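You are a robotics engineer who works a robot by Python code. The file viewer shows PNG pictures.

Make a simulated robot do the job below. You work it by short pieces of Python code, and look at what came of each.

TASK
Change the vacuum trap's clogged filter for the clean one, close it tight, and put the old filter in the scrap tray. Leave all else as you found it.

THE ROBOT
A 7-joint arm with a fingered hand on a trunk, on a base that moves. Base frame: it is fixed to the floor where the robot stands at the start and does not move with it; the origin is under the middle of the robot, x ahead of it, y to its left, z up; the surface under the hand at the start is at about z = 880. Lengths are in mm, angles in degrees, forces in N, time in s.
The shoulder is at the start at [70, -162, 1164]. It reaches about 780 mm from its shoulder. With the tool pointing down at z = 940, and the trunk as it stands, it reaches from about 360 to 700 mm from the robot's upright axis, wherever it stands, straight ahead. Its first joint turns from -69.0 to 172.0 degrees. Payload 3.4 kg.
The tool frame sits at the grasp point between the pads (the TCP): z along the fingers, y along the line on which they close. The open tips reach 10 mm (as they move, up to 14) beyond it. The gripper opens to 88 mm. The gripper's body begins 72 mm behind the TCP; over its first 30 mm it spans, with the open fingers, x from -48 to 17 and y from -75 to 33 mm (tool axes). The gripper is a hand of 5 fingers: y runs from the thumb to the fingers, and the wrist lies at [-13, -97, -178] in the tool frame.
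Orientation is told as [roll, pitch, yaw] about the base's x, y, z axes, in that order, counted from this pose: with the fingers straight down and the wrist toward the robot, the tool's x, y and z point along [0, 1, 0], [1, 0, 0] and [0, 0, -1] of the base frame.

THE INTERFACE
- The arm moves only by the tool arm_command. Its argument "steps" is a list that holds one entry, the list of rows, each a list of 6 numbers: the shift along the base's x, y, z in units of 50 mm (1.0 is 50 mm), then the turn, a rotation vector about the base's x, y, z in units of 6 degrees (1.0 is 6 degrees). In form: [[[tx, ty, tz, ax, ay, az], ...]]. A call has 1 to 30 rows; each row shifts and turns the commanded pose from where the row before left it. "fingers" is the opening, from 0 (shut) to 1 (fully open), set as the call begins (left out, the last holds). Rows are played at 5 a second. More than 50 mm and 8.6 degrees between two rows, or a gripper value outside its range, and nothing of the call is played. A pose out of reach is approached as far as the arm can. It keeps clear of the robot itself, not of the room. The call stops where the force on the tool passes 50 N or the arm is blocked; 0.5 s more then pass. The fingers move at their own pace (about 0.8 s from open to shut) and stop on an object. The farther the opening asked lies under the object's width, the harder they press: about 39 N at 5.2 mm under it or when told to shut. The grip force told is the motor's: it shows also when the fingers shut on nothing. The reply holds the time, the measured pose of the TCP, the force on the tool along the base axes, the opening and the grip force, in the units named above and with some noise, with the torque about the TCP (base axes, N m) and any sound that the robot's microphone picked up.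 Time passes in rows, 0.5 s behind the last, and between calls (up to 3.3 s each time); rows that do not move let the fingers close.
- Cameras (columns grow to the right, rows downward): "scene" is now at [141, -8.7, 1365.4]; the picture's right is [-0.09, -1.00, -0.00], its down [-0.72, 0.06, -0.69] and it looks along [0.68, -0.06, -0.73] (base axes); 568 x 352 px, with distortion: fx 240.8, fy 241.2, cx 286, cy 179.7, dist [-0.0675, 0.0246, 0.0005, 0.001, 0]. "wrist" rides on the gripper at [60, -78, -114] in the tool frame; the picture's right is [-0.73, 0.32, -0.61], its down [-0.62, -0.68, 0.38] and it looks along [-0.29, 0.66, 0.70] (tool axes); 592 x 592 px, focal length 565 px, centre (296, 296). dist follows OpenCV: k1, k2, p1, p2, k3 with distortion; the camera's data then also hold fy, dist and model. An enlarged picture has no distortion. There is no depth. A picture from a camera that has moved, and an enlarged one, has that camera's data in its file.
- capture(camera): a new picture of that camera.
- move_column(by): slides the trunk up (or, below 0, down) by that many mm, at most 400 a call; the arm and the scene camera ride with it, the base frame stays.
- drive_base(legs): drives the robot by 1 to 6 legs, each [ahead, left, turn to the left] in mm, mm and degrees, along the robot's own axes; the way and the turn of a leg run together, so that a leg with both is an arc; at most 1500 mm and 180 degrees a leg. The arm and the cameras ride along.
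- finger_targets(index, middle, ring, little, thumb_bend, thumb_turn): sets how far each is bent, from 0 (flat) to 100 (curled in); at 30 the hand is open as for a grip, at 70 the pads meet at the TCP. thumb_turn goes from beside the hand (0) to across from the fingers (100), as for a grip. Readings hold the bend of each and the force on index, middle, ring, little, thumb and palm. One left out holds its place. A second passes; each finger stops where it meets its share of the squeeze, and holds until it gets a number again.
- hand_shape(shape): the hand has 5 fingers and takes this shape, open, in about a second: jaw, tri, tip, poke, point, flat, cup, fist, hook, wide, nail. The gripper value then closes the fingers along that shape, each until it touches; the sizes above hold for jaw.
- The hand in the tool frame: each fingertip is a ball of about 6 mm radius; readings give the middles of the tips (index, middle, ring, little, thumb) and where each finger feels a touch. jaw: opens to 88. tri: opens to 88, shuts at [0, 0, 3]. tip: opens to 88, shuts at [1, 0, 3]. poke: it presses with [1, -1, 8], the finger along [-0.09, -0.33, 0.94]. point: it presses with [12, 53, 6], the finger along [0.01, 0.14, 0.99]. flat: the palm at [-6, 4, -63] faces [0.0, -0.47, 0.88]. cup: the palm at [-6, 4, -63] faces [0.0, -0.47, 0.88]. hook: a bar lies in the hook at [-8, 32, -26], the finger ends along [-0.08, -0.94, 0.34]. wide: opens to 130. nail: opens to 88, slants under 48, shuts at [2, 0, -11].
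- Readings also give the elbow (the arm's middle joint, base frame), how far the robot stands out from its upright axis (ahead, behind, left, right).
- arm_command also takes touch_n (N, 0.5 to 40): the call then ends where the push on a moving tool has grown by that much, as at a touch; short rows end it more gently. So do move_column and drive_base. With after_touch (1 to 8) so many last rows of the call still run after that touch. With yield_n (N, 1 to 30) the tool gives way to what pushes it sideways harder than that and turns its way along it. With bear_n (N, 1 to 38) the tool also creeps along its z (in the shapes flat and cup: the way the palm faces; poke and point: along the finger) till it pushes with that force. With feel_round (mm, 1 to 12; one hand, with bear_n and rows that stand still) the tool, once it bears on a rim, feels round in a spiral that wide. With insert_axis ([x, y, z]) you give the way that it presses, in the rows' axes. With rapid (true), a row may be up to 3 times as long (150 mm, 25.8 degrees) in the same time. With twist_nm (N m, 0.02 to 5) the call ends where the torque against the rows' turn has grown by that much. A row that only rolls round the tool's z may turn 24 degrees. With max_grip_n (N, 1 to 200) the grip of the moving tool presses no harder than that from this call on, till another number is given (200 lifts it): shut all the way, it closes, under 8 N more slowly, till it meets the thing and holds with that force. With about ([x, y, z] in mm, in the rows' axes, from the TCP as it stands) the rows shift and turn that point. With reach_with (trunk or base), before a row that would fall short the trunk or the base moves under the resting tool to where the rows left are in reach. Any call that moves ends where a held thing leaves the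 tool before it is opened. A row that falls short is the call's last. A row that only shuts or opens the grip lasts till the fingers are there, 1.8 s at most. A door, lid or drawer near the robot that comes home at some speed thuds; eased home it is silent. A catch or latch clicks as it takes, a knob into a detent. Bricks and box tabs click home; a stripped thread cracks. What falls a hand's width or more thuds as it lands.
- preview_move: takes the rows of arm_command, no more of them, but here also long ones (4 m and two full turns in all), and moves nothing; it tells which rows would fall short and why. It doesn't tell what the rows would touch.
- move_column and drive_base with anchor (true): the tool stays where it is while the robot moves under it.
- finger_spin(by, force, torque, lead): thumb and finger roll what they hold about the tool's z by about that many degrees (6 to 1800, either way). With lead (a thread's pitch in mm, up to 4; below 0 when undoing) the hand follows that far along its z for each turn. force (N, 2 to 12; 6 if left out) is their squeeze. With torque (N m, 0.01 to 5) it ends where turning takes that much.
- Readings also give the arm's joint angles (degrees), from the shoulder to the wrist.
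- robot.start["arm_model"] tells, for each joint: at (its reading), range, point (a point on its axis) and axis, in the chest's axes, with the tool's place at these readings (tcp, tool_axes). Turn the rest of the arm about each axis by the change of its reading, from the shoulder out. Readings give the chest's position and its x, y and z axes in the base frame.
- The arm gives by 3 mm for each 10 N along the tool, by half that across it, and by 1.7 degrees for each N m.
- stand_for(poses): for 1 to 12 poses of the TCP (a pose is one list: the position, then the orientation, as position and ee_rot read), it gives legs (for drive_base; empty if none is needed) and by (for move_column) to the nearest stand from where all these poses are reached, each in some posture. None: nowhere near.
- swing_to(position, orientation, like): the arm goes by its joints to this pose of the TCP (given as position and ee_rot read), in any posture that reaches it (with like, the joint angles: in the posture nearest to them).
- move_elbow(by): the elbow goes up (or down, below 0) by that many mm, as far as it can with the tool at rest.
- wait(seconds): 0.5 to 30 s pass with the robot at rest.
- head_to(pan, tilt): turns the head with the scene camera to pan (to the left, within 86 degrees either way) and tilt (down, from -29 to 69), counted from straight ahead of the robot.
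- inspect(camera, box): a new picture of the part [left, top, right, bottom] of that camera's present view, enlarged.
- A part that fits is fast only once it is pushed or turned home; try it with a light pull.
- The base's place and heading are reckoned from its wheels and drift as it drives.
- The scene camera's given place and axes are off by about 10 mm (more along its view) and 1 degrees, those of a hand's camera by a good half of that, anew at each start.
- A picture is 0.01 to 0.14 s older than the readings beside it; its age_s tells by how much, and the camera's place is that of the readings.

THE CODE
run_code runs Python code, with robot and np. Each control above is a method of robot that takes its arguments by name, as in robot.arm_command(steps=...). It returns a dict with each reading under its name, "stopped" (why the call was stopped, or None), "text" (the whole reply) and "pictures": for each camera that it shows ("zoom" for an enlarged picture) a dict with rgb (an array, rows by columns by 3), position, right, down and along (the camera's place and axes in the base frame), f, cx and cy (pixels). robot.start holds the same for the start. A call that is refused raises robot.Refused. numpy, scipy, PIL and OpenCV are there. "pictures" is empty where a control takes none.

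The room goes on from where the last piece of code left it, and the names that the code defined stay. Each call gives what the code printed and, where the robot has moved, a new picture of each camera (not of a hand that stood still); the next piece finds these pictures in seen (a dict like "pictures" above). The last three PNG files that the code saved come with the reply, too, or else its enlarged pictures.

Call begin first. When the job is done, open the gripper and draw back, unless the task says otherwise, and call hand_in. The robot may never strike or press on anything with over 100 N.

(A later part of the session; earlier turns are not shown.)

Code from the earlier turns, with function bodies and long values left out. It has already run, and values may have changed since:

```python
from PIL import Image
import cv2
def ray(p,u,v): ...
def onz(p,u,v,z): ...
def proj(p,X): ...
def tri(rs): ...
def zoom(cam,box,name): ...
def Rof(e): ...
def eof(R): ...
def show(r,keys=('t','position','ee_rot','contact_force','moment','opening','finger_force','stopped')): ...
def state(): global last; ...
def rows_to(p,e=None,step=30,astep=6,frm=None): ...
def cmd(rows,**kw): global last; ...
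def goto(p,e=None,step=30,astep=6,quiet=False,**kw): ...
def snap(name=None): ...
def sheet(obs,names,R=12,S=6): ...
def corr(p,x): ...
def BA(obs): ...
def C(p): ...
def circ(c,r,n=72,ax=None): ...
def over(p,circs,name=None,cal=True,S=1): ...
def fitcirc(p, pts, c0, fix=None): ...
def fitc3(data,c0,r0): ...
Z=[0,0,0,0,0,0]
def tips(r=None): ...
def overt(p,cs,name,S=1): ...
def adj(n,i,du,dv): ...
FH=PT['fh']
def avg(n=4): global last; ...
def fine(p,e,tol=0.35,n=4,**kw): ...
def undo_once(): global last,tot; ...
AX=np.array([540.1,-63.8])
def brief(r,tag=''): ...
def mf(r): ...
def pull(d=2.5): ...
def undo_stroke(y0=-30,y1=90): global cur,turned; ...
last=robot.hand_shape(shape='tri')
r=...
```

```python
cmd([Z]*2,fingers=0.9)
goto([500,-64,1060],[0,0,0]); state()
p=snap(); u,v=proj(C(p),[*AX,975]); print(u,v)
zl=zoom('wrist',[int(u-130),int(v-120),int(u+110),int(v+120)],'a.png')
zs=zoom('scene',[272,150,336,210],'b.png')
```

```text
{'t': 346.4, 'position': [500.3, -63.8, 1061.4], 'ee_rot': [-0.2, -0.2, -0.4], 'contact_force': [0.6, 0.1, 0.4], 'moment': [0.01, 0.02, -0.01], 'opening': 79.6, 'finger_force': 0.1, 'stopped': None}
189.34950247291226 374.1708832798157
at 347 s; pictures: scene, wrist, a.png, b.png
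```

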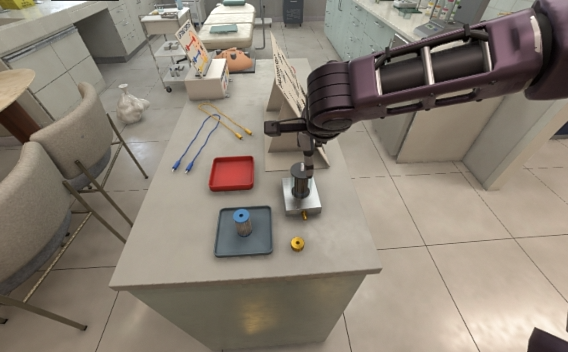

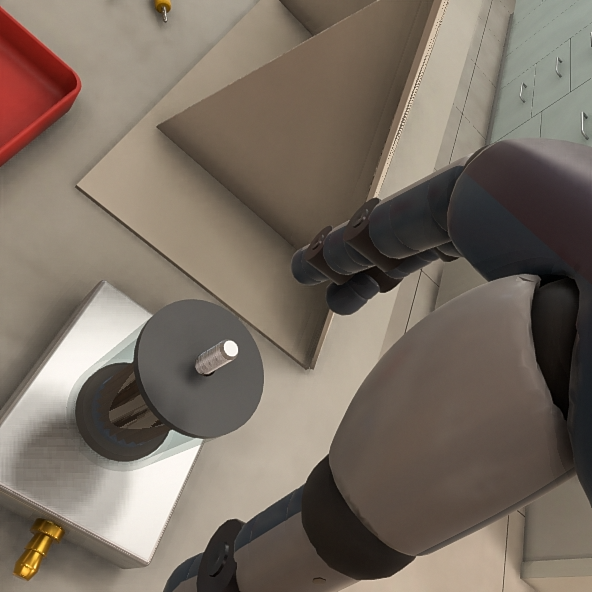

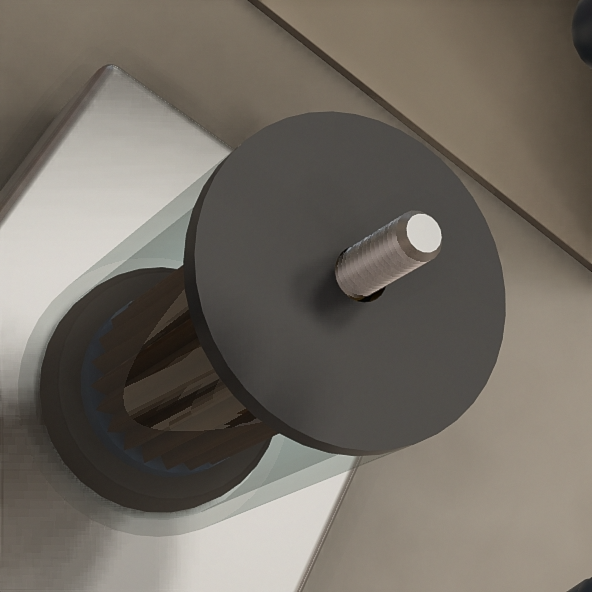

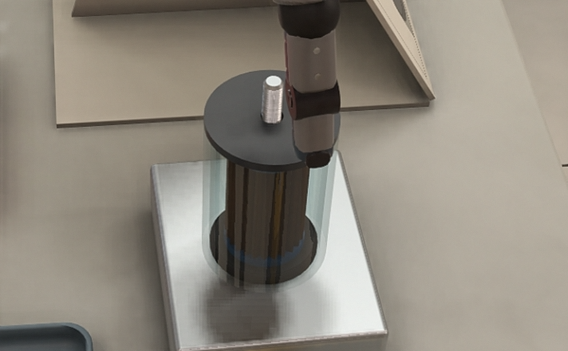

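```python
from scipy.ndimage import map_coordinates,gaussian_filter
def edgepts(p,q,c,r,ax=None,W=10,n=90,sel=None,sign=0,chan=None):
    im=p['rgb'].astype(float); im=gaussian_filter(im,(1,1,0))
    P=circ(c,r,n+1,ax)[:-1]; U=np.array([proj(q,X) for X in P]); T=np.roll(U,-1,0)-np.roll(U,1,0)
    N=np.c_[T[:,1],-T[:,0]];N/=np.linalg.norm(N,axis=1)[:,None]
    cu=U.mean(0);N*=np.sign(np.sum(N*(U-cu),1))[:,None]
    s=np.arange(-W,W+.01,0.25);out=[]
    for u,nn in zip(U,N):
        if sel is not None and not sel(u): continue
        L=u+s[:,None]*nn
        if L.min()<1 or L[:,0].max()>im.shape[1]-2 or L[:,1].max()>im.shape[0]-2: continue
        V=np.array([map_coordinates(im[:,:,k],[L[:,1],L[:,0]],order=1) for k in range(3)])
        G=np.linalg.norm(np.gradient(V,axis=1),axis=0) if chan is None else np.abs(np.gradient(np.array(chan)@V))
        k=G.argmax()
        if 0<k<len(s)-1 and G[k]>0.4: out.append(L[k])
    return np.array(out)
def planehit(q,uv,c,ax):
    o,d=ray(q,*uv); return o+d*((np.array(c)-o)@ax)/(d@ax)
def drawpts(p,q,pts,cs_,name):
    im=p['rgb'].copy()
    for c in cs_:
        for X in circ(*c):
            u,v=proj(q,X); cv2.circle(im,(int(round(u)),int(round(v))),1,(255,0,0),-1)
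    for u,v in pts: cv2.circle(im,(int(round(u)),int(round(v))),1,(0,255,0),-1)
    Image.fromarray(im).save(name)
q=C(zl)
print('rod top seen',onz(q,423,232,1006.5))
print('lid',fitc3([(zl,[(196,262),(215,182),(335,111),(450,165),(506,305),(480,395),(365,455),(240,375)])],[*AX,989],27))
print('hole',fitc3([(zl,[(335,272),(347,248),(365,302),(385,287),(343,293)])],[*AX,989],4.6))
print(fitcirc(zl,[(196,262),(215,182),(335,111),(450,165),(506,305),(480,395),(365,455),(240,375)],[*onz(q,423,232,1006.5)[:2],989]))
goto([*AX,1040],[0,0,0])
goto([*AX,976],[0,0,0],step=8,touch_n=3)
r=cmd([Z]*2);brief(r)
```

```text
rod top seen [ 540.56  -63.4  1006.5 ]
lid (array([ 427.91,   -6.93, 1170.92,    0.  ]), np.float64(7.093291139497793e-07))
hole (array([ 427.91,   -6.94, 1170.91,    0.  ]), np.float64(3.1335239087507063e-06))
(array([988.14,  27.38]), array([-0.25, -0.82, -0.73, -0.13,  0.16,  0.61,  1.4 , -0.24]))
{'t': 347.8, 'position': [541.1, -63.8, 1039.2], 'ee_rot': [-0.1, -0.1, 0.2], 'contact_force': [0.9, 0.8, 0.2], 'moment': [0.02, 0.02, 0.01], 'opening': 79.6, 'finger_force': 0.2, 'stopped': None}
{'t': 351.5, 'position': [540.4, -63.7, 975.7], 'ee_rot': [0.5, 0.0, 0.2], 'contact_force': [-0.3, 1.0, -0.4], 'moment': [0.04, -0.01, -0.01], 'opening': 79.6, 'finger_force': 0.1, 'stopped': None}
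 pos [540.4, -63.8, 975.9] rot [0.5, 0.0, 0.2] F [-0.01, -0.07, 0.23] M [0.0, -0.04, 0.02] op 79.6 0.0 0.0 None None []
at 352 s; pictures: scene, wrist
```

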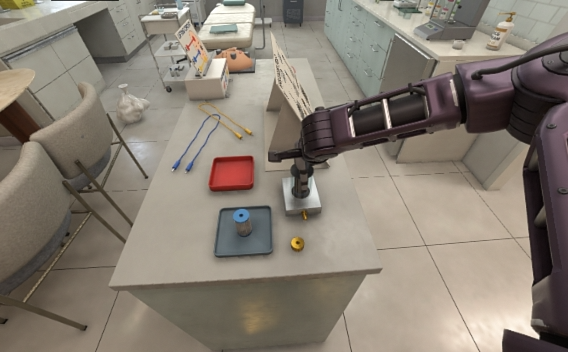

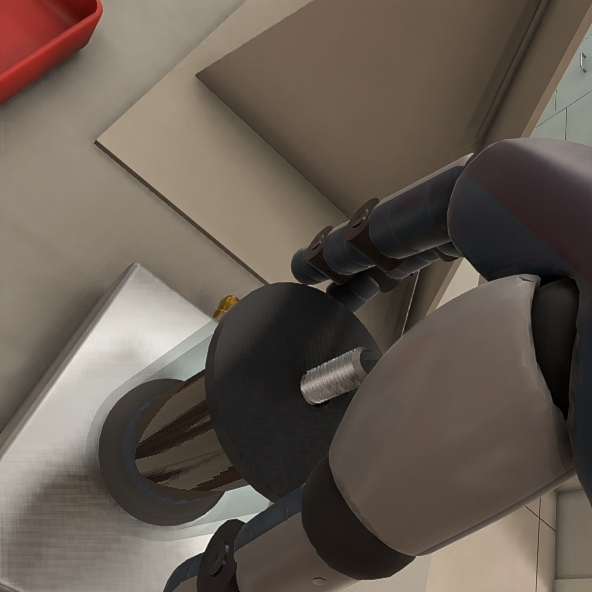

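```python
r=cmd([Z]*4,fingers=0,max_grip_n=7); print(r['text'])
r=cmd([Z]*3,fingers=0,max_grip_n=12); print(r['text'])
GB=dict(r); pb0=snap()
```

```text
t: 354.7
position: [540.6, -63.7, 976.0]
ee_rot: [0.5, 0.0, 0.2]
contact_force: [0.2, 0.5, -0.5]
mean force: [0.23, -0.18, 0.06]
moment: [-0.01, 0.01, -0.01]
opening: 47.9
finger_force: 6.9
shape: tri
bend: [49.0, 48.0, 97.0, 98.0, 48.0, 100.0]
finger forces: [3.2, 3.0, 0.0, 0.0, 5.5, 0.0]
fingertips: [[6.9, 29.5, 3.1], [-8.0, 29.7, 2.7], [-21.1, -6.2, -48.8], [-29.6, -7.2, -54.1], [-0.7, -30.8, 2.3]]
touch: [[6.6, 25.5, 2.8], [-7.2, 25.8, 2.7], -, -, [-1.4, -27.4, 3.2]]
joint angles: [115.4, 27.5, -126.6, 108.3, 62.6, -54.9, 93.1]
elbow: [335.2, -286.4, 1270.9]
joints allow a turn about the tool's z of: [80.0, -40.0]
trunk travel left (down, up): [-653.0, 287.0]
robot x, y, heading: [-0.7, 0.5, -0.1]
stands out: [597.0, 261.0, 261.0, 357.0]
chest position: [0.8, -0.9, 1167.2]
chest axes: [[1.0, 0.0, -0.0011], [0.0, 1.0, 0.0013], [0.0011, -0.0013, 1.0]]
head pan, tilt: [-4.9, 46.6]
t: 355.4
position: [540.6, -63.7, 976.0]
ee_rot: [0.5, 0.0, 0.2]
contact_force: [0.4, 0.9, 0.6]
mean force: [0.37, 0.22, -0.05]
moment: [0.02, -0.03, 0.0]
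opening: 45.7
finger_force: 11.6
shape: tri
bend: [49.0, 49.0, 100.0, 100.0, 49.0, 100.0]
finger forces: [5.5, 6.3, 0.0, 0.0, 11.2, 0.1]
fingertips: [[8.0, 27.0, 2.8], [-6.6, 28.9, 3.1], [-21.2, -6.5, -52.5], [-30.4, -8.0, -58.2], [-0.7, -30.8, 2.3]]
touch: [[6.5, 24.5, 3.0], [-6.4, 26.1, 3.9], -, -, [0.4, -26.4, 1.7]]
joint angles: [115.4, 27.5, -126.6, 108.3, 62.6, -54.9, 93.1]
elbow: [335.2, -286.4, 1270.9]
joints allow a turn about the tool's z of: [80.0, -40.0]
trunk travel left (down, up): [-653.0, 287.0]
robot x, y, heading: [-0.7, 0.5, -0.1]
stands out: [597.0, 261.0, 261.0, 357.0]
chest position: [0.9, -0.9, 1167.2]
chest axes: [[1.0, 0.0, -0.0011], [0.0, 1.0, 0.0013], [0.0011, -0.0013, 1.0]]
head pan, tilt: [-4.9, 46.6]
at 355 s; pictures: scene, wrist
```

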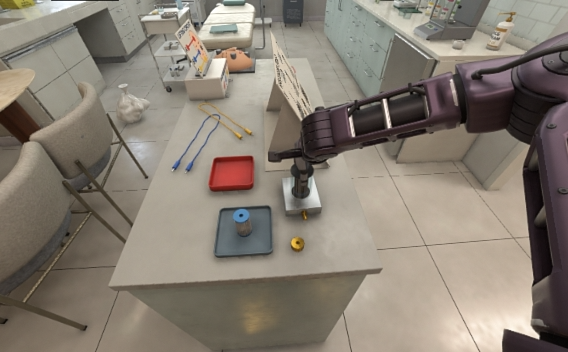

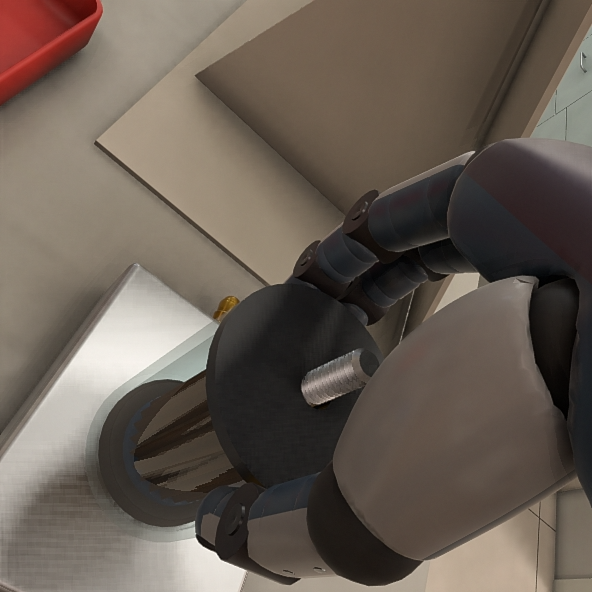

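```python
lift_log=[]
for d in [4,6,8,8]:
    r=cmd([[0,0,d/2/50,0,0,0]]*2+[Z,Z],touch_n=8); brief(r,'lift'); lift_log.append((dict(r),snap()))
    if r['stopped']: break
Image.fromarray(np.hstack([lift_log[-2][1]['rgb'],lift_log[-1][1]['rgb']])).save('a.png')
zs=zoom('scene',[262,140,346,215],'b.png')
```

```text
lift pos [539.4, -63.3, 981.5] rot [0.5, 0.0, 0.2] F [0.84, -0.19, -1.17] M [0.01, -0.06, -0.02] op 45.3 5.9 10.9 [[7.5, 24.7, 2.5], [-6.8, 25.7, 2.8], None, None, [0.3, -26.8, 1.9]] None []
lift pos [539.2, -63.8, 987.1] rot [0.5, 0.0, 0.2] F [0.4, -0.45, -0.76] M [0.03, 0.01, 0.02] op 45.4 5.3 11.4 [[7.3, 24.7, 2.5], [-7.8, 26.0, 3.0], None, None, [0.2, -27.1, 2.0]] None []
lift pos [540.0, -61.1, 993.8] rot [0.5, 0.0, 0.2] F [1.49, 0.0, -1.12] M [-0.01, 0.03, 0.01] op 45.3 6.0 10.7 [[7.2, 25.5, 2.4], [-6.9, 25.9, 3.1], None, None, [-0.3, -26.2, 2.0]] None []
lift pos [539.6, -62.1, 1003.1] rot [0.5, 0.0, 0.2] F [-0.21, 0.33, -0.54] M [0.04, 0.0, 0.03] op 45.3 5.8 11.3 [[6.4, 25.5, 2.9], [-6.9, 26.3, 3.2], None, None, [0.7, -27.4, 1.9]] None []
at 359 s; pictures: scene, wrist, a.png, b.png
```

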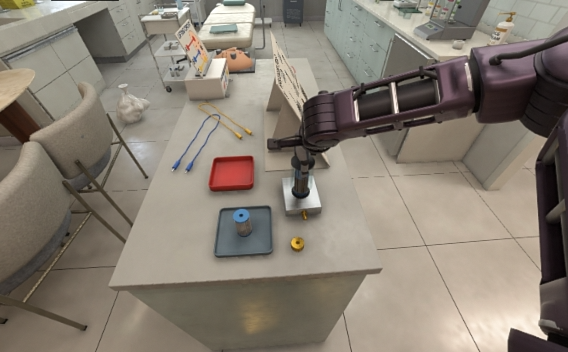

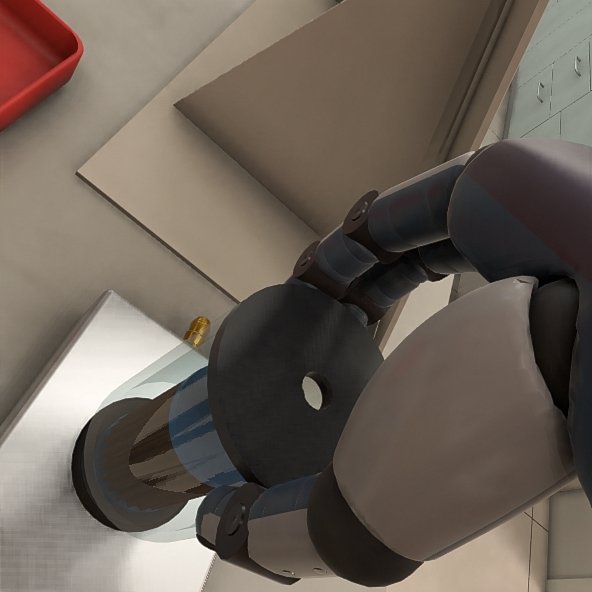

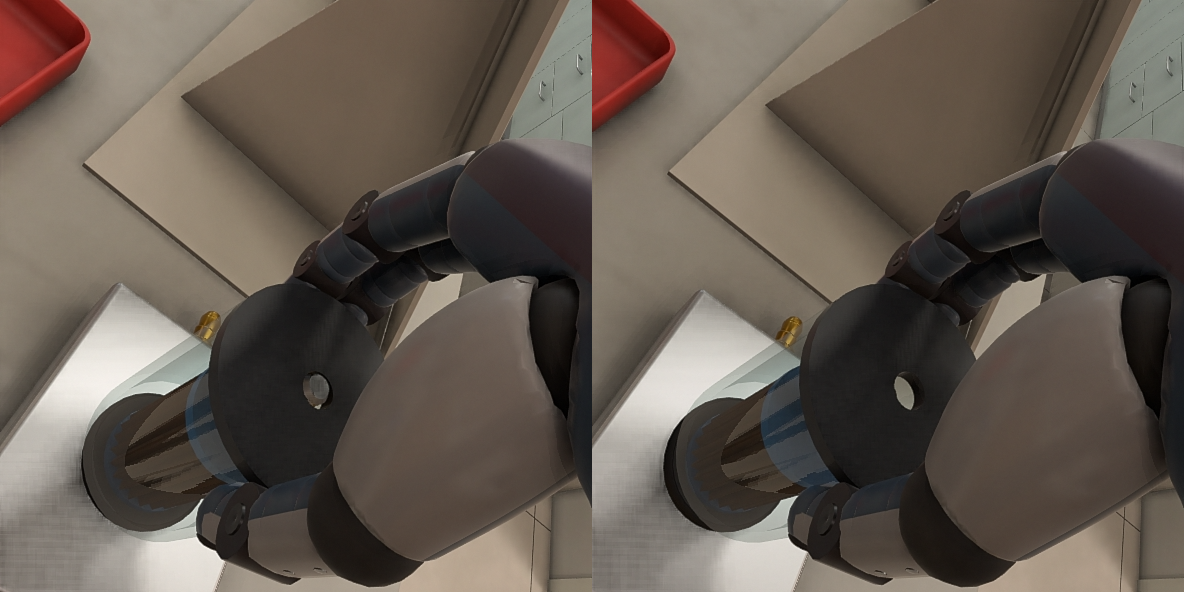

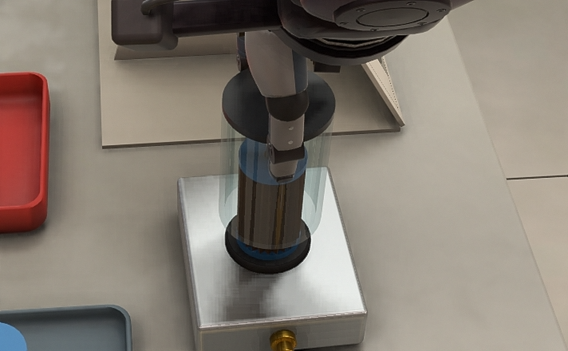

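```python
r=cmd([[0,0,10/50,0,0,0]]*9+[Z,Z],touch_n=5); brief(r,'lift')
if not r['stopped']:
    zs=zoom('scene',[252,110,356,215],'b.png'); pb1=snap('a.png')
    goto([412,-130,1090],[0.5,0,0.2],step=15)
    goto([412,-130,965],[0.5,0,0.2],step=15)
    r=cmd([Z]*3); brief(r)
    r=cmd([[0,0,-1.5/50,0,0,0]]*20,touch_n=2.5); brief(r,'down')
    r=cmd([Z]*3); brief(r)
```

```text
lift pos [540.2, -64.8, 1093.1] rot [0.5, -0.1, 0.2] F [0.01, -0.48, -0.45] M [0.03, 0.02, 0.03] op 45.5 5.9 11.3 [[5.6, 25.0, 3.2], [-7.0, 25.4, 3.6], None, None, [-0.8, -26.5, 2.2]] None []
{'t': 366.3, 'position': [411.0, -129.2, 1090.5], 'ee_rot': [0.0, 0.4, 0.2], 'contact_force': [-0.8, -0.8, -1.2], 'moment': [-0.03, -0.01, -0.03], 'opening': 44.7, 'finger_force': 11.2, 'stopped': None}
{'t': 368.5, 'position': [412.9, -129.9, 965.4], 'ee_rot': [0.6, -0.2, 0.2], 'contact_force': [0.2, 0.2, -1.2], 'moment': [0.0, 0.03, 0.01], 'opening': 45.0, 'finger_force': 11.9, 'stopped': None}
 pos [412.4, -129.9, 965.1] rot [0.6, -0.2, 0.2] F [-0.06, 0.13, -0.78] M [0.03, -0.01, 0.05] op 45.0 5.8 10.9 [[5.5, 25.3, 2.6], [-6.8, 25.1, 3.9], None, None, [-0.9, -26.8, 2.3]] None []
down pos [412.7, -130.3, 947.6] rot [0.6, -0.2, 0.2] F [0.5, 0.1, 0.9] M [-0.02, -0.01, 0.01] op 45.0 6.1 11.7 [[5.8, 25.9, 2.6], [-7.3, 24.8, 3.8], None, None, [0.1, -27.1, 3.6]] stopped in row 15: the force on the tool changed by as much as was asked; the commanded pose now lies on the row's line, as far along as the tool got []
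 pos [412.3, -130.7, 947.5] rot [0.6, -0.2, 0.2] F [0.29, 0.15, 0.48] M [0.0, -0.04, -0.02] op 45.1 5.6 11.4 [[5.9, 25.2, 2.2], [-7.1, 24.9, 3.0], None, None, [-1.3, -26.7, 3.7]] None []
at 373 s; pictures: scene, wrist, b.png, a.png
```

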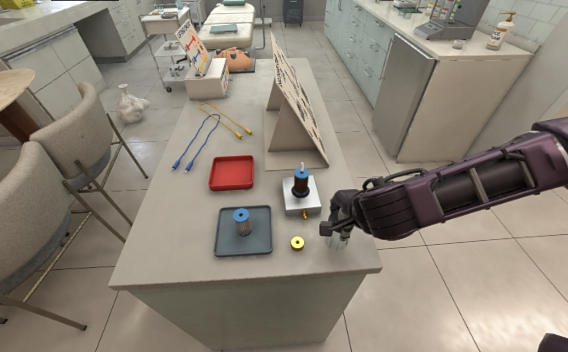

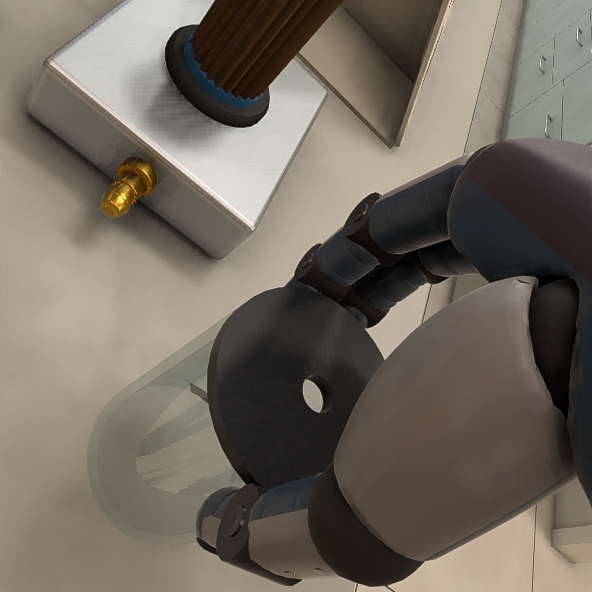

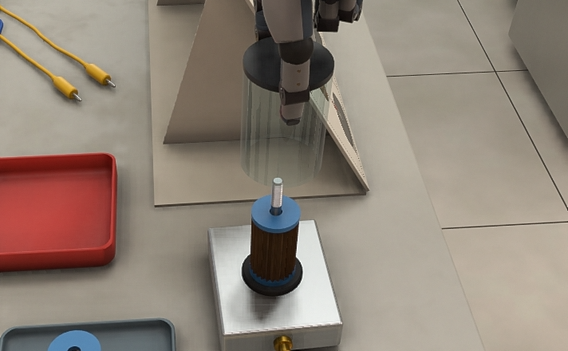

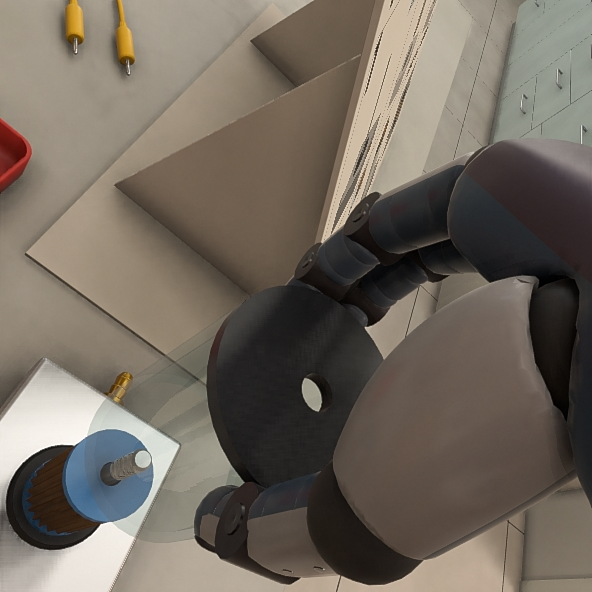

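```python
BOWLP=np.array(last['position'])
r=cmd([Z]*4,fingers=0.9); brief(r)
r=cmd([[0,0,10/50,0,0,0]]*3+[[0,0,20/50,0,0,0]]*4+[Z],touch_n=4); brief(r)
goto([500,-64,1060],[0,0,0]); cmd([Z]*2,fingers=0.65)
p=snap(); u,v=proj(C(p),[*AX,965]); print(u,v)
zf=zoom('wrist',[int(u-120),int(v-120),int(u+120),int(v+120)],'a.png')
zs=zoom('scene',[272,150,366,260],'b.png')
```

```text
pos [412.4, -130.7, 947.4] rot [0.6, -0.2, 0.2] F [0.04, 0.2, 0.34] M [-0.04, 0.03, -0.02] op 79.0 0.0 0.0 None None []
 pos [412.3, -127.5, 1057.0] rot [0.6, -0.2, 0.2] F [0.1, -0.3, 0.2] M [-0.01, 0.02, 0.02] op 79.0 0.0 0.0 None None []
{'t': 382.4, 'position': [499.2, -66.3, 1060.2], 'ee_rot': [0.0, 0.3, 0.1], 'contact_force': [0.0, -0.4, 0.0], 'moment': [-0.04, 0.0, 0.0], 'opening': 79.0, 'finger_force': 0.0, 'stopped': None}
179.1077829154258 376.3474218132875
at 384 s; pictures: scene, wrist, a.png, b.png
```

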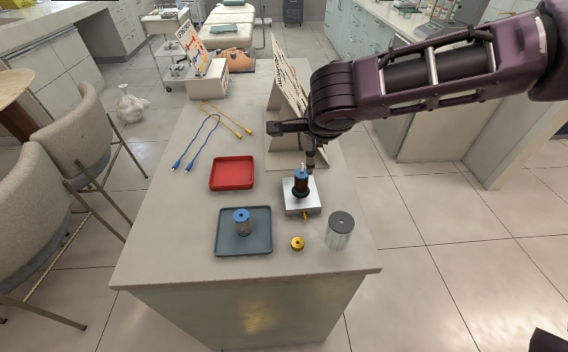

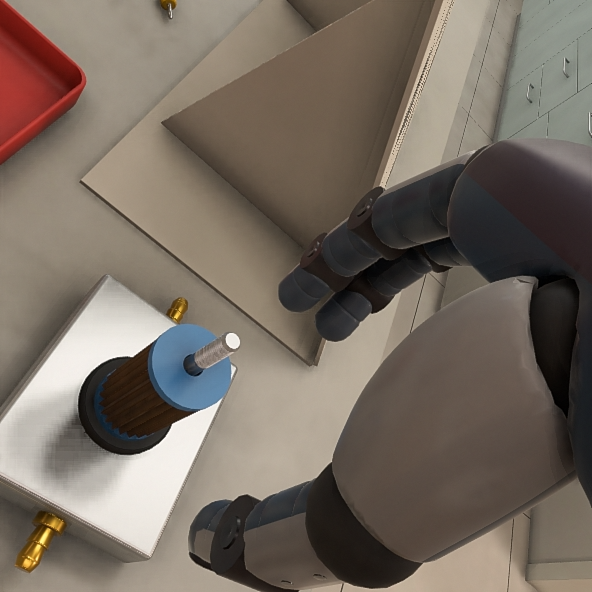

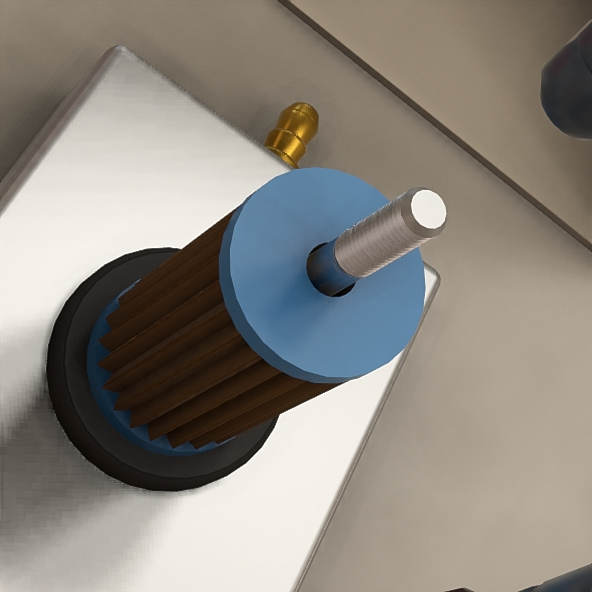

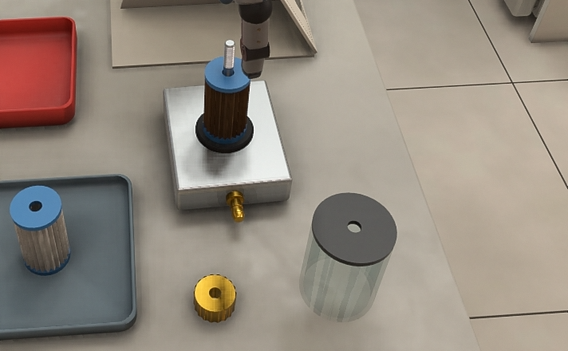

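```python
q=C(zf); c=onz(q,429,209,1006.5); print('rod top',c)
print('old top',fitcirc(zf,[(230,265),(245,200),(312,168),(380,193),(425,290),(400,352),(335,378),(265,345)],[*c[:2],977]))
print('old bot',fitcirc(zf,[(87,360),(100,320),(105,415),(170,456),(135,442)],[*c[:2],915]))
print('boss bot',fitcirc(zf,[(47,360),(75,290),(150,248),(70,440),(165,491),(250,457)],[*c[:2],910]))
goto([*AX,1030],[0,0,0])
goto([*AX,969],[0,0,0],step=8,touch_n=3)
r=cmd([Z]*2);brief(r)
r=cmd([Z]*4,fingers=0,max_grip_n=7); brief(r)
r=cmd([Z]*3,fingers=0,max_grip_n=9); brief(r)
GF=dict(r); pf0=snap()
```

```text
rod top [ 541.7  -63.5 1006.5]
old top (array([976.11,  17.72]), array([-0.26,  0.17, -0.23, -0.09,  0.15,  0.08,  0.14,  0.04]))
old bot (array([913.58,  17.39]), array([ 0.08, -0.39, -0.07,  0.47, -0.09]))
boss bot (array([910.92,  23.92]), array([ 0.03, -0.19,  0.32,  0.18, -0.1 , -0.24]))
{'t': 384.7, 'position': [540.5, -61.5, 1030.4], 'ee_rot': [0.1, -0.2, 0.2], 'contact_force': [-0.4, -0.4, 0.0], 'moment': [0.0, 0.0, 0.01], 'opening': 57.8, 'finger_force': 0.0, 'stopped': None}
{'t': 388.2, 'position': [539.8, -65.7, 967.2], 'ee_rot': [0.2, -0.2, -0.4], 'contact_force': [-0.5, -0.2, -0.3], 'moment': [0.0, 0.0, 0.01], 'opening': 57.8, 'finger_force': 0.2, 'stopped': None}
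 pos [539.8, -65.7, 967.2] rot [0.1, -0.2, -0.4] F [-0.38, -0.08, 0.02] M [0.0, -0.03, 0.0] op 57.8 0.1 0.0 None None []
 pos [539.9, -65.7, 967.0] rot [0.1, -0.2, -0.4] F [0.12, -0.03, 0.17] M [0.0, 0.01, -0.03] op 28.1 3.0 4.2 [[6.0, 15.9, 3.8], [-6.4, 14.0, 2.9], None, None, [2.2, -17.3, 2.6]] None []
 pos [540.0, -65.7, 967.3] rot [0.1, -0.2, -0.4] F [0.22, -0.07, 0.15] M [0.02, 0.0, 0.01] op 27.2 3.6 5.6 [[7.6, 15.8, 3.6], [-5.9, 14.1, 2.5], None, None, [2.3, -17.9, 1.3]] None []
at 392 s; pictures: scene, wrist
```

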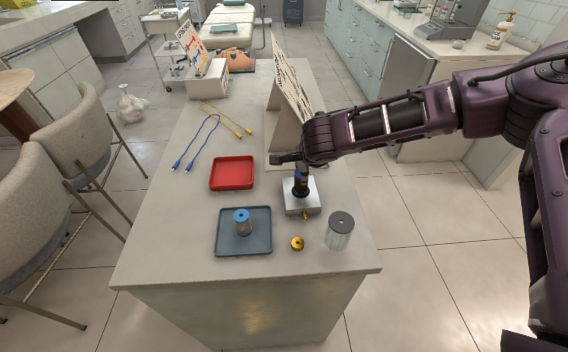

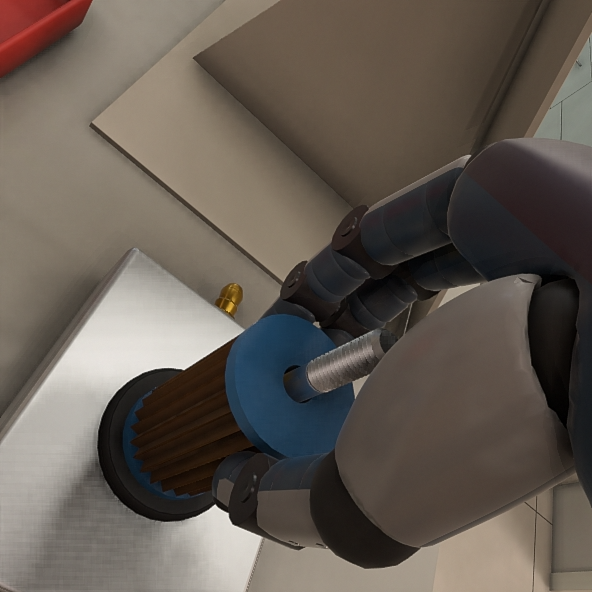

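```python
flog=[]
for d in [6,14,20,20,20,10,8,12]:
    n=max(2,int(d/4))
    r=cmd([[0,0,d/n/50,0,0,0]]*n+[Z,Z],touch_n=6); brief(r,'lift'); flog.append((dict(r),snap()))
    if r['stopped']: break
Image.fromarray(np.hstack([flog[-3][1]['rgb'],flog[-2][1]['rgb']])).save('a.png')
zs=zoom('scene',[252,110,356,215],'b.png')
```

```text
lift pos [540.2, -65.8, 972.8] rot [0.1, -0.2, -0.4] F [2.11, -1.3, -1.07] M [-0.01, -0.01, 0.01] op 26.1 5.1 7.1 [[7.1, 14.7, 4.1], [-6.1, 13.5, 3.1], None, None, [1.1, -17.7, 2.7]] None []
lift pos [541.1, -65.5, 975.8] rot [0.2, -0.2, -0.4] F [1.0, -2.9, 0.0] M [-0.02, -0.05, 0.03] op 25.9 5.6 8.0 [[5.6, 15.8, 3.8], [-5.9, 13.7, 2.9], None, None, [1.2, -17.4, 2.0]] stopped in row 3: the force on the tool changed by as much as was asked; the commanded pose now lies on the row's line, as far along as the tool got []
Traceback (most recent call last):
  File "code38", line 6, in <module>
    Image.fromarray(np.hstack([flog[-3][1]['rgb'],flog[-2][1]['rgb']])).save('a.png')
                               ~~~~^^^^
IndexError: list index out of range
at 394 s; pictures: scene, wrist
```

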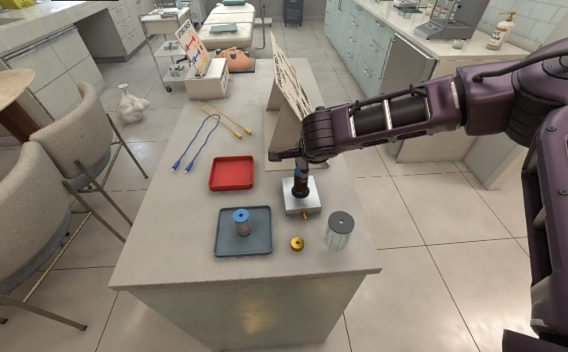

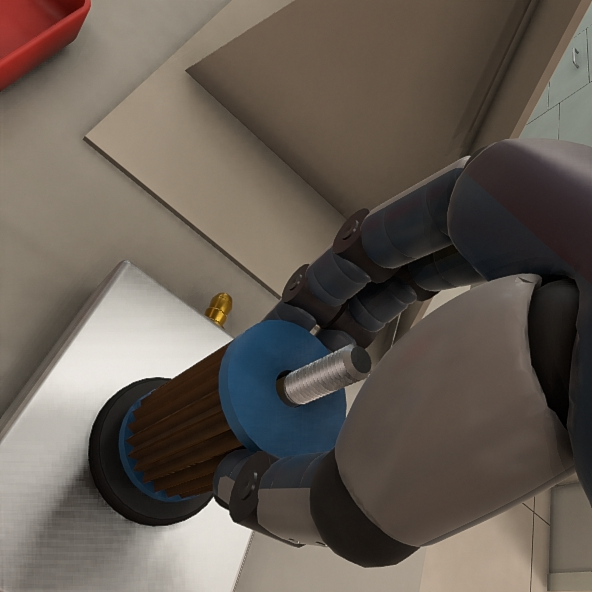

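```python
r=cmd([Z]*4,max_grip_n=12,fingers=0); brief(r)
for k in range(8):
    f=mf(r); s=np.clip(f[:2]*0.25,-0.7,0.7)*(np.abs(f[:2])>0.6)
    r=cmd([[s[0]/50,s[1]/50,1.5/50,0,0,0],[0,0,1.5/50,0,0,0],Z,Z,Z]); brief(r,'lift')
    if mf(r)[2]<-6: break
zz=zoom('wrist',[90,290,390,590],'a.png')
```

```text
pos [541.4, -65.2, 975.7] rot [0.2, -0.2, -0.4] F [0.96, -2.54, 0.06] M [-0.02, -0.04, -0.01] op 25.4 6.8 10.9 [[5.2, 14.9, 3.7], [-5.6, 13.1, 1.8], None, None, [0.9, -17.9, 2.1]] None []
lift pos [542.0, -65.3, 978.0] rot [0.1, -0.2, -0.4] F [1.13, -2.22, -2.55] M [0.01, -0.02, -0.02] op 25.1 7.2 10.4 [[6.7, 14.8, 4.6], [-6.1, 14.6, 3.2], None, None, [1.2, -17.6, 2.2]] None []
lift pos [541.8, -66.5, 982.4] rot [0.1, -0.2, -0.4] F [0.52, -0.43, 0.08] M [0.0, 0.02, 0.0] op 25.9 5.3 7.6 [[7.1, 14.9, 4.4], [-5.3, 12.4, 3.1], None, None, [2.7, -17.7, 2.3]] None []
lift pos [541.2, -66.3, 984.8] rot [0.1, -0.2, -0.4] F [1.08, -0.47, -0.52] M [0.02, 0.0, 0.01] op 25.6 4.9 7.1 [[7.2, 15.0, 3.7], [-5.6, 12.6, 3.5], None, None, [0.9, -17.6, 2.4]] None []
lift pos [542.0, -65.3, 987.9] rot [0.1, -0.2, -0.4] F [0.23, -0.22, -0.39] M [-0.03, 0.0, 0.03] op 25.6 4.5 7.4 [[6.7, 15.4, 4.3], [-6.5, 12.8, 2.3], None, None, [1.9, -17.6, 3.1]] None []
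lift pos [542.1, -66.8, 989.7] rot [0.1, -0.2, -0.4] F [-0.06, 0.19, -0.41] M [-0.03, -0.02, 0.03] op 25.6 4.8 7.4 [[7.6, 15.6, 4.4], [-6.3, 12.2, 2.9], None, None, [0.5, -17.9, 3.0]] None []
lift pos [541.6, -65.7, 993.9] rot [0.1, -0.2, -0.4] F [0.79, -1.16, -0.39] M [-0.02, -0.02, -0.01] op 26.0 5.4 7.7 [[6.8, 15.2, 3.9], [-6.4, 12.7, 3.3], None, None, [2.4, -18.1, 2.4]] None []
lift pos [542.7, -67.7, 997.4] rot [0.1, -0.2, -0.4] F [-0.16, -0.09, -0.23] M [0.01, 0.0, 0.0] op 26.0 5.3 7.9 [[7.1, 13.7, 3.2], [-6.3, 13.6, 3.3], None, None, [1.9, -19.0, 1.4]] None []
lift pos [540.6, -67.7, 999.9] rot [0.1, -0.2, -0.4] F [-0.05, -0.15, -0.39] M [-0.01, 0.0, 0.02] op 26.0 5.3 7.8 [[7.0, 14.9, 3.5], [-5.5, 13.0, 2.7], None, None, [1.7, -17.9, 1.9]] None []
at 404 s; pictures: scene, wrist, a.png
```

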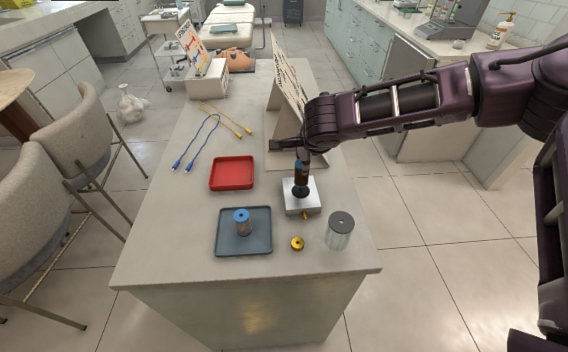

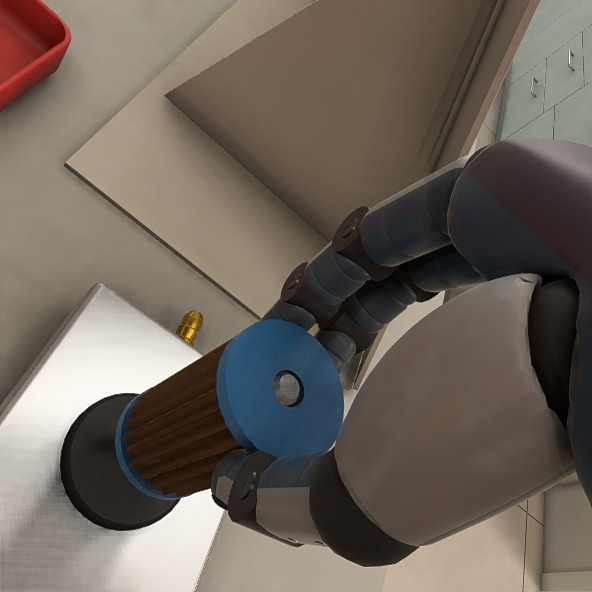

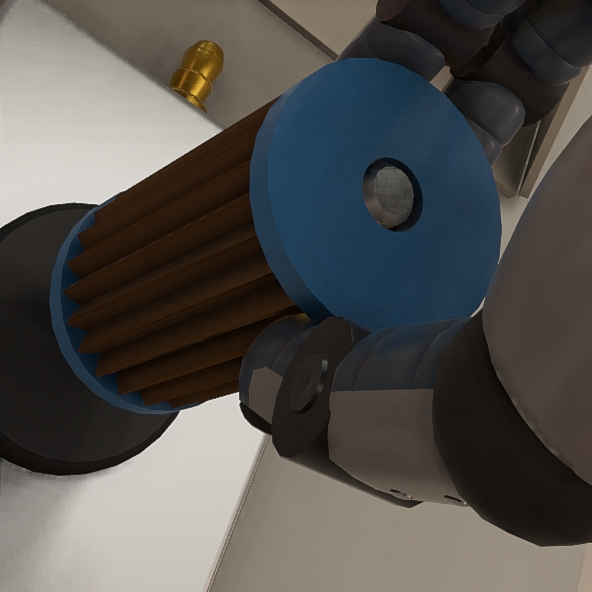

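```python
def slide(dz,step=4,lim=5,verbose=True,gain=0.25):
    r=last; n=int(round(abs(dz)/step)); sg=np.sign(dz)
    for k in range(n):
        f=mf(r); s=np.clip(f[:2]*gain,-0.7,0.7)*(np.abs(f[:2])>0.7)
        r=cmd([[s[0]/50,s[1]/50,sg*step/2/50,0,0,0],[0,0,sg*step/2/50,0,0,0],Z,Z,Z])
        if verbose: print(r['position'],mf(r),r['opening'],r['stopped'],[l for l in r['text'].split('\n') if 'sound' in l])
        if -sg*mf(r)[2]>lim or r['stopped']: print('LIMIT');return False
    return True
ok=slide(72,lim=4)
zz=zoom('wrist',[90,290,390,590],'a.png')
zs=zoom('scene',[252,110,356,215],'b.png')
```

```text
[541.0, -66.9, 1003.4] [ 0.17 -0.01 -0.34] 26.6 None []
[542.2, -68.0, 1007.1] [-0.03  0.1  -0.51] 26.4 None []
[541.7, -69.1, 1011.2] [-0.02  0.02 -0.18] 26.8 None []
[542.0, -67.6, 1015.6] [-0.05 -0.06 -0.18] 26.8 None []
[541.5, -65.7, 1019.2] [-0.23 -0.22 -0.21] 25.2 None []
[541.7, -65.8, 1023.5] [ 0.13 -0.02 -0.15] 25.2 None []
[543.1, -67.3, 1027.5] [-0.24  0.13 -0.08] 25.2 None []
[542.8, -66.6, 1032.1] [-0.04 -0.05 -0.15] 25.5 None []
[542.5, -66.3, 1034.9] [ 0.05 -0.17 -0.34] 25.5 None []
[542.9, -66.8, 1039.6] [-0.06  0.07 -0.53] 25.5 None []
[542.9, -67.7, 1044.0] [ 0.2  -0.03 -0.53] 25.5 None []
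[541.8, -66.8, 1047.5] [-0.29 -0.2  -0.58] 25.6 None []
[541.2, -66.8, 1051.9] [0.14 0.16 0.12] 25.9 None []
[541.3, -66.5, 1055.0] [-0.25 -0.24 -0.3 ] 25.9 None []
[542.8, -66.5, 1060.6] [-0.33  0.2  -0.13] 26.6 None []
[542.5, -66.9, 1062.8] [-0.21  0.   -0.5 ] 26.4 None []
[542.7, -66.8, 1066.8] [-0.02  0.02 -0.13] 26.4 None []
[542.8, -65.6, 1070.2] [0.08 0.22 0.2 ] 26.4 None []
at 424 s; pictures: scene, wrist, a.png, b.png
```

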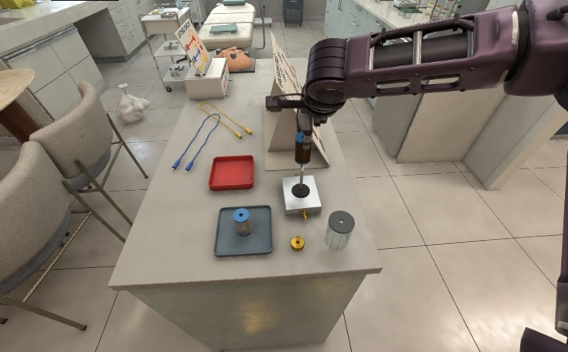

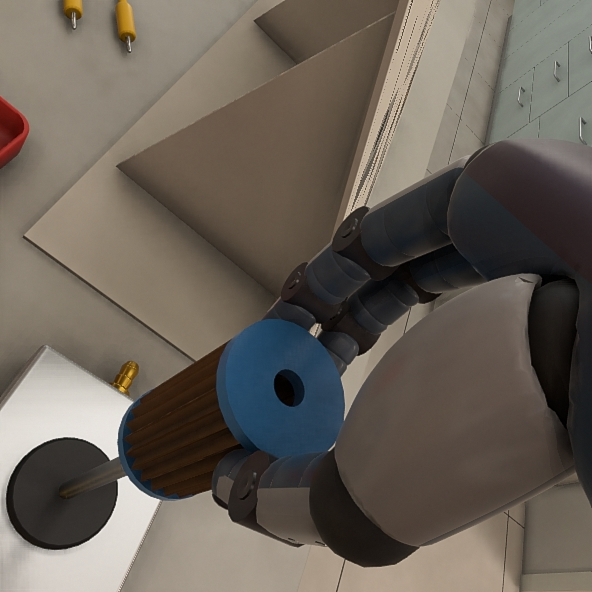

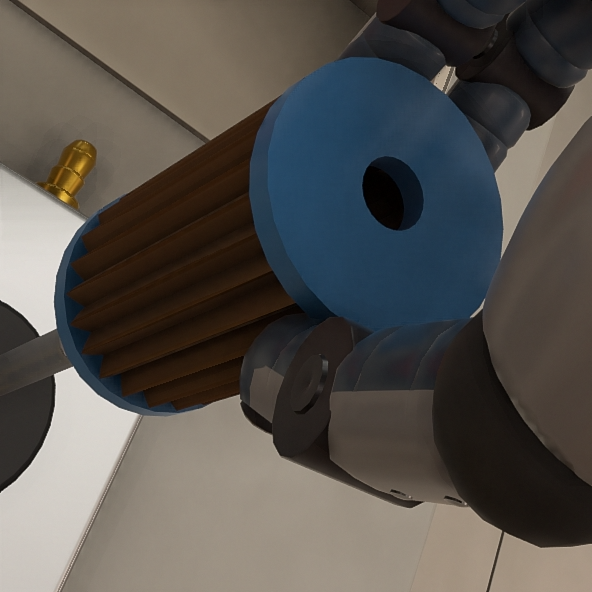

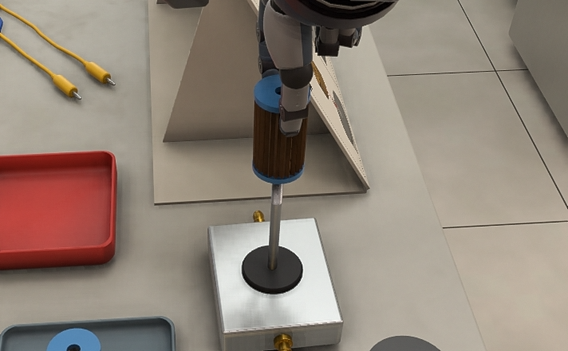

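```python
OLD_ON=dict(last); zold=zz
goto([540,-64,1085],step=15)
goto([540,100,1075],[0,0,0],step=20)
print(robot.preview_move(steps=[rows_to([636,120,1000],[0,0,10])])['text'])
goto([636,120,1000],[0,0,10],step=15)
p=snap('a.png')
goto([636,120,955],[0,0,10],step=15)
r=cmd([Z]*3); brief(r)
r=cmd([[0,0,-1.5/50,0,0,0]]*18,touch_n=2); brief(r,'down')
r=cmd([Z]*3); brief(r)
zs=zoom('scene',[190,120,290,205],'b.png')
```

```text
{'t': 424.5, 'position': [539.0, -64.9, 1087.2], 'ee_rot': [0.1, -0.2, -0.4], 'contact_force': [-0.2, 0.2, 0.2], 'moment': [0.02, -0.03, 0.01], 'opening': 26.4, 'finger_force': 8.4, 'stopped': None}
{'t': 427.0, 'position': [541.0, 100.0, 1074.4], 'ee_rot': [0.1, 0.0, 0.1], 'contact_force': [0.2, 0.5, 0.4], 'moment': [-0.01, -0.04, 0.02], 'opening': 26.5, 'finger_force': 8.3, 'stopped': None}
every row is in reach
fingertips at the last pose, as now bent (base frame): [[652.0, 131.0, 995.0], [653.0, 115.0, 996.0], [635.0, 98.0, 1054.0], [637.0, 88.0, 1059.0], [613.0, 116.0, 997.0]]
{'t': 429.2, 'position': [633.9, 120.4, 998.0], 'ee_rot': [-0.4, 0.2, 9.8], 'contact_force': [0.5, 0.7, 0.0], 'moment': [-0.02, 0.02, -0.01], 'opening': 25.8, 'finger_force': 8.3, 'stopped': None}
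{'t': 430.2, 'position': [638.7, 120.6, 956.2], 'ee_rot': [0.3, -0.2, 9.9], 'contact_force': [-0.5, -0.9, 0.2], 'moment': [0.0, 0.02, 0.0], 'opening': 25.9, 'finger_force': 8.8, 'stopped': None}
 pos [638.6, 120.5, 956.2] rot [0.3, -0.2, 9.9] F [-0.12, -0.09, -0.28] M [0.01, 0.0, -0.01] op 25.9 5.8 7.9 [[5.9, 14.3, 3.2], [-5.0, 12.8, 2.6], None, None, [0.9, -18.2, 3.6]] None []
down pos [637.8, 119.8, 938.7] rot [0.4, -0.1, 9.9] F [-0.3, 0.0, -0.1] M [-0.01, -0.03, 0.0] op 25.8 5.6 7.5 [[7.2, 15.0, 3.9], [-5.7, 12.7, 2.7], None, None, [1.5, -17.7, 2.6]] stopped in row 13: the force on the tool changed by as much as was asked; the commanded pose now lies on the row's line, as far along as the tool got []
 pos [635.8, 118.3, 939.6] rot [0.4, -0.2, 9.9] F [0.06, 0.02, 1.07] M [0.01, -0.02, -0.05] op 25.1 5.6 7.4 [[7.1, 15.1, 4.2], [-5.5, 13.7, 4.1], None, None, [1.4, -17.7, 1.4]] None []
at 436 s; pictures: scene, wrist, a.png, b.png
```

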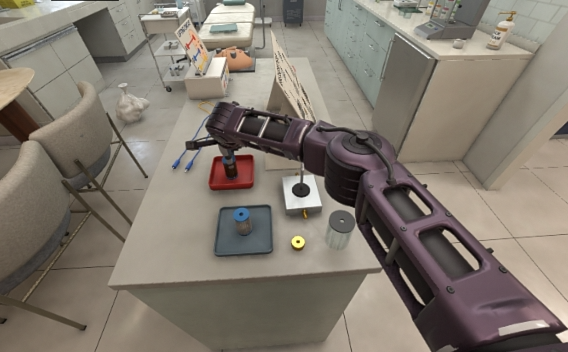

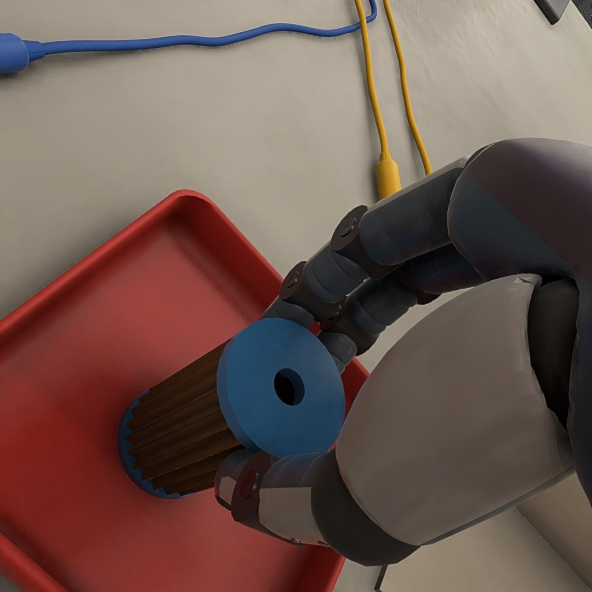

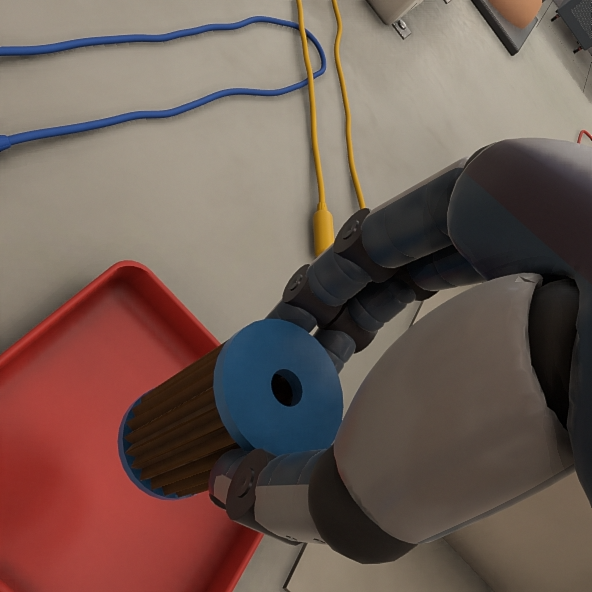

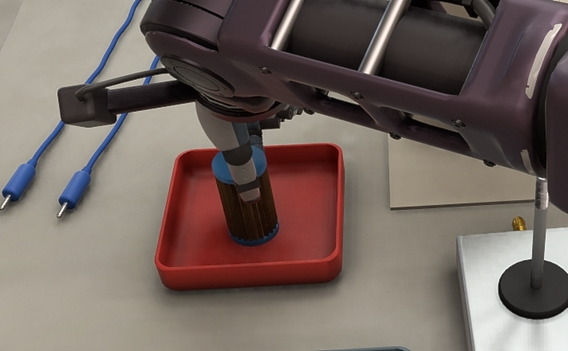

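```python
print(last['elbow'],last['joint angles'])
r=cmd([Z]*4,fingers=0.68); brief(r)
r=cmd([[0,0,8/50,0,0,0]]*3+[[0,0,20/50,0,0,0]]*4+[Z],touch_n=4); brief(r)
goto([430,80,1030],[0,0,0],step=25); state(); print(last['elbow'],last['joint angles'])
p=snap(); u,v=proj(C(p),[*FH[:2],930]); print(u,v)
zc=zoom('wrist',[int(u-110),int(v-110),int(u+110),int(v+110)],'a.png')
```

```text
[375.1, -112.1, 1140.7] [86.2, -3.8, -93.7, 52.8, 58.9, -61.0, 56.1]
 pos [635.7, 118.2, 939.2] rot [0.4, -0.2, 9.9] F [0.26, 0.04, 0.47] M [0.0, 0.0, -0.03] op 61.2 0.1 0.0 None None []
 pos [636.5, 118.8, 1042.3] rot [0.3, -0.2, 9.9] F [0.1, -0.4, 0.0] M [-0.02, -0.02, -0.02] op 61.2 0.0 0.1 None None []
{'t': 444.1, 'position': [432.0, 80.5, 1031.4], 'ee_rot': [0.2, 0.2, 0.3], 'contact_force': [-0.4, 0.4, -0.6], 'moment': [0.01, 0.0, 0.04], 'opening': 61.2, 'finger_force': 0.0, 'stopped': None}
[335.9, -170.8, 1322.4] [122.8, 6.4, -111.9, 116.0, 76.0, -71.7, 112.5]
157.5621867443319 419.7724781224927
at 445 s; pictures: scene, wrist, a.png
```

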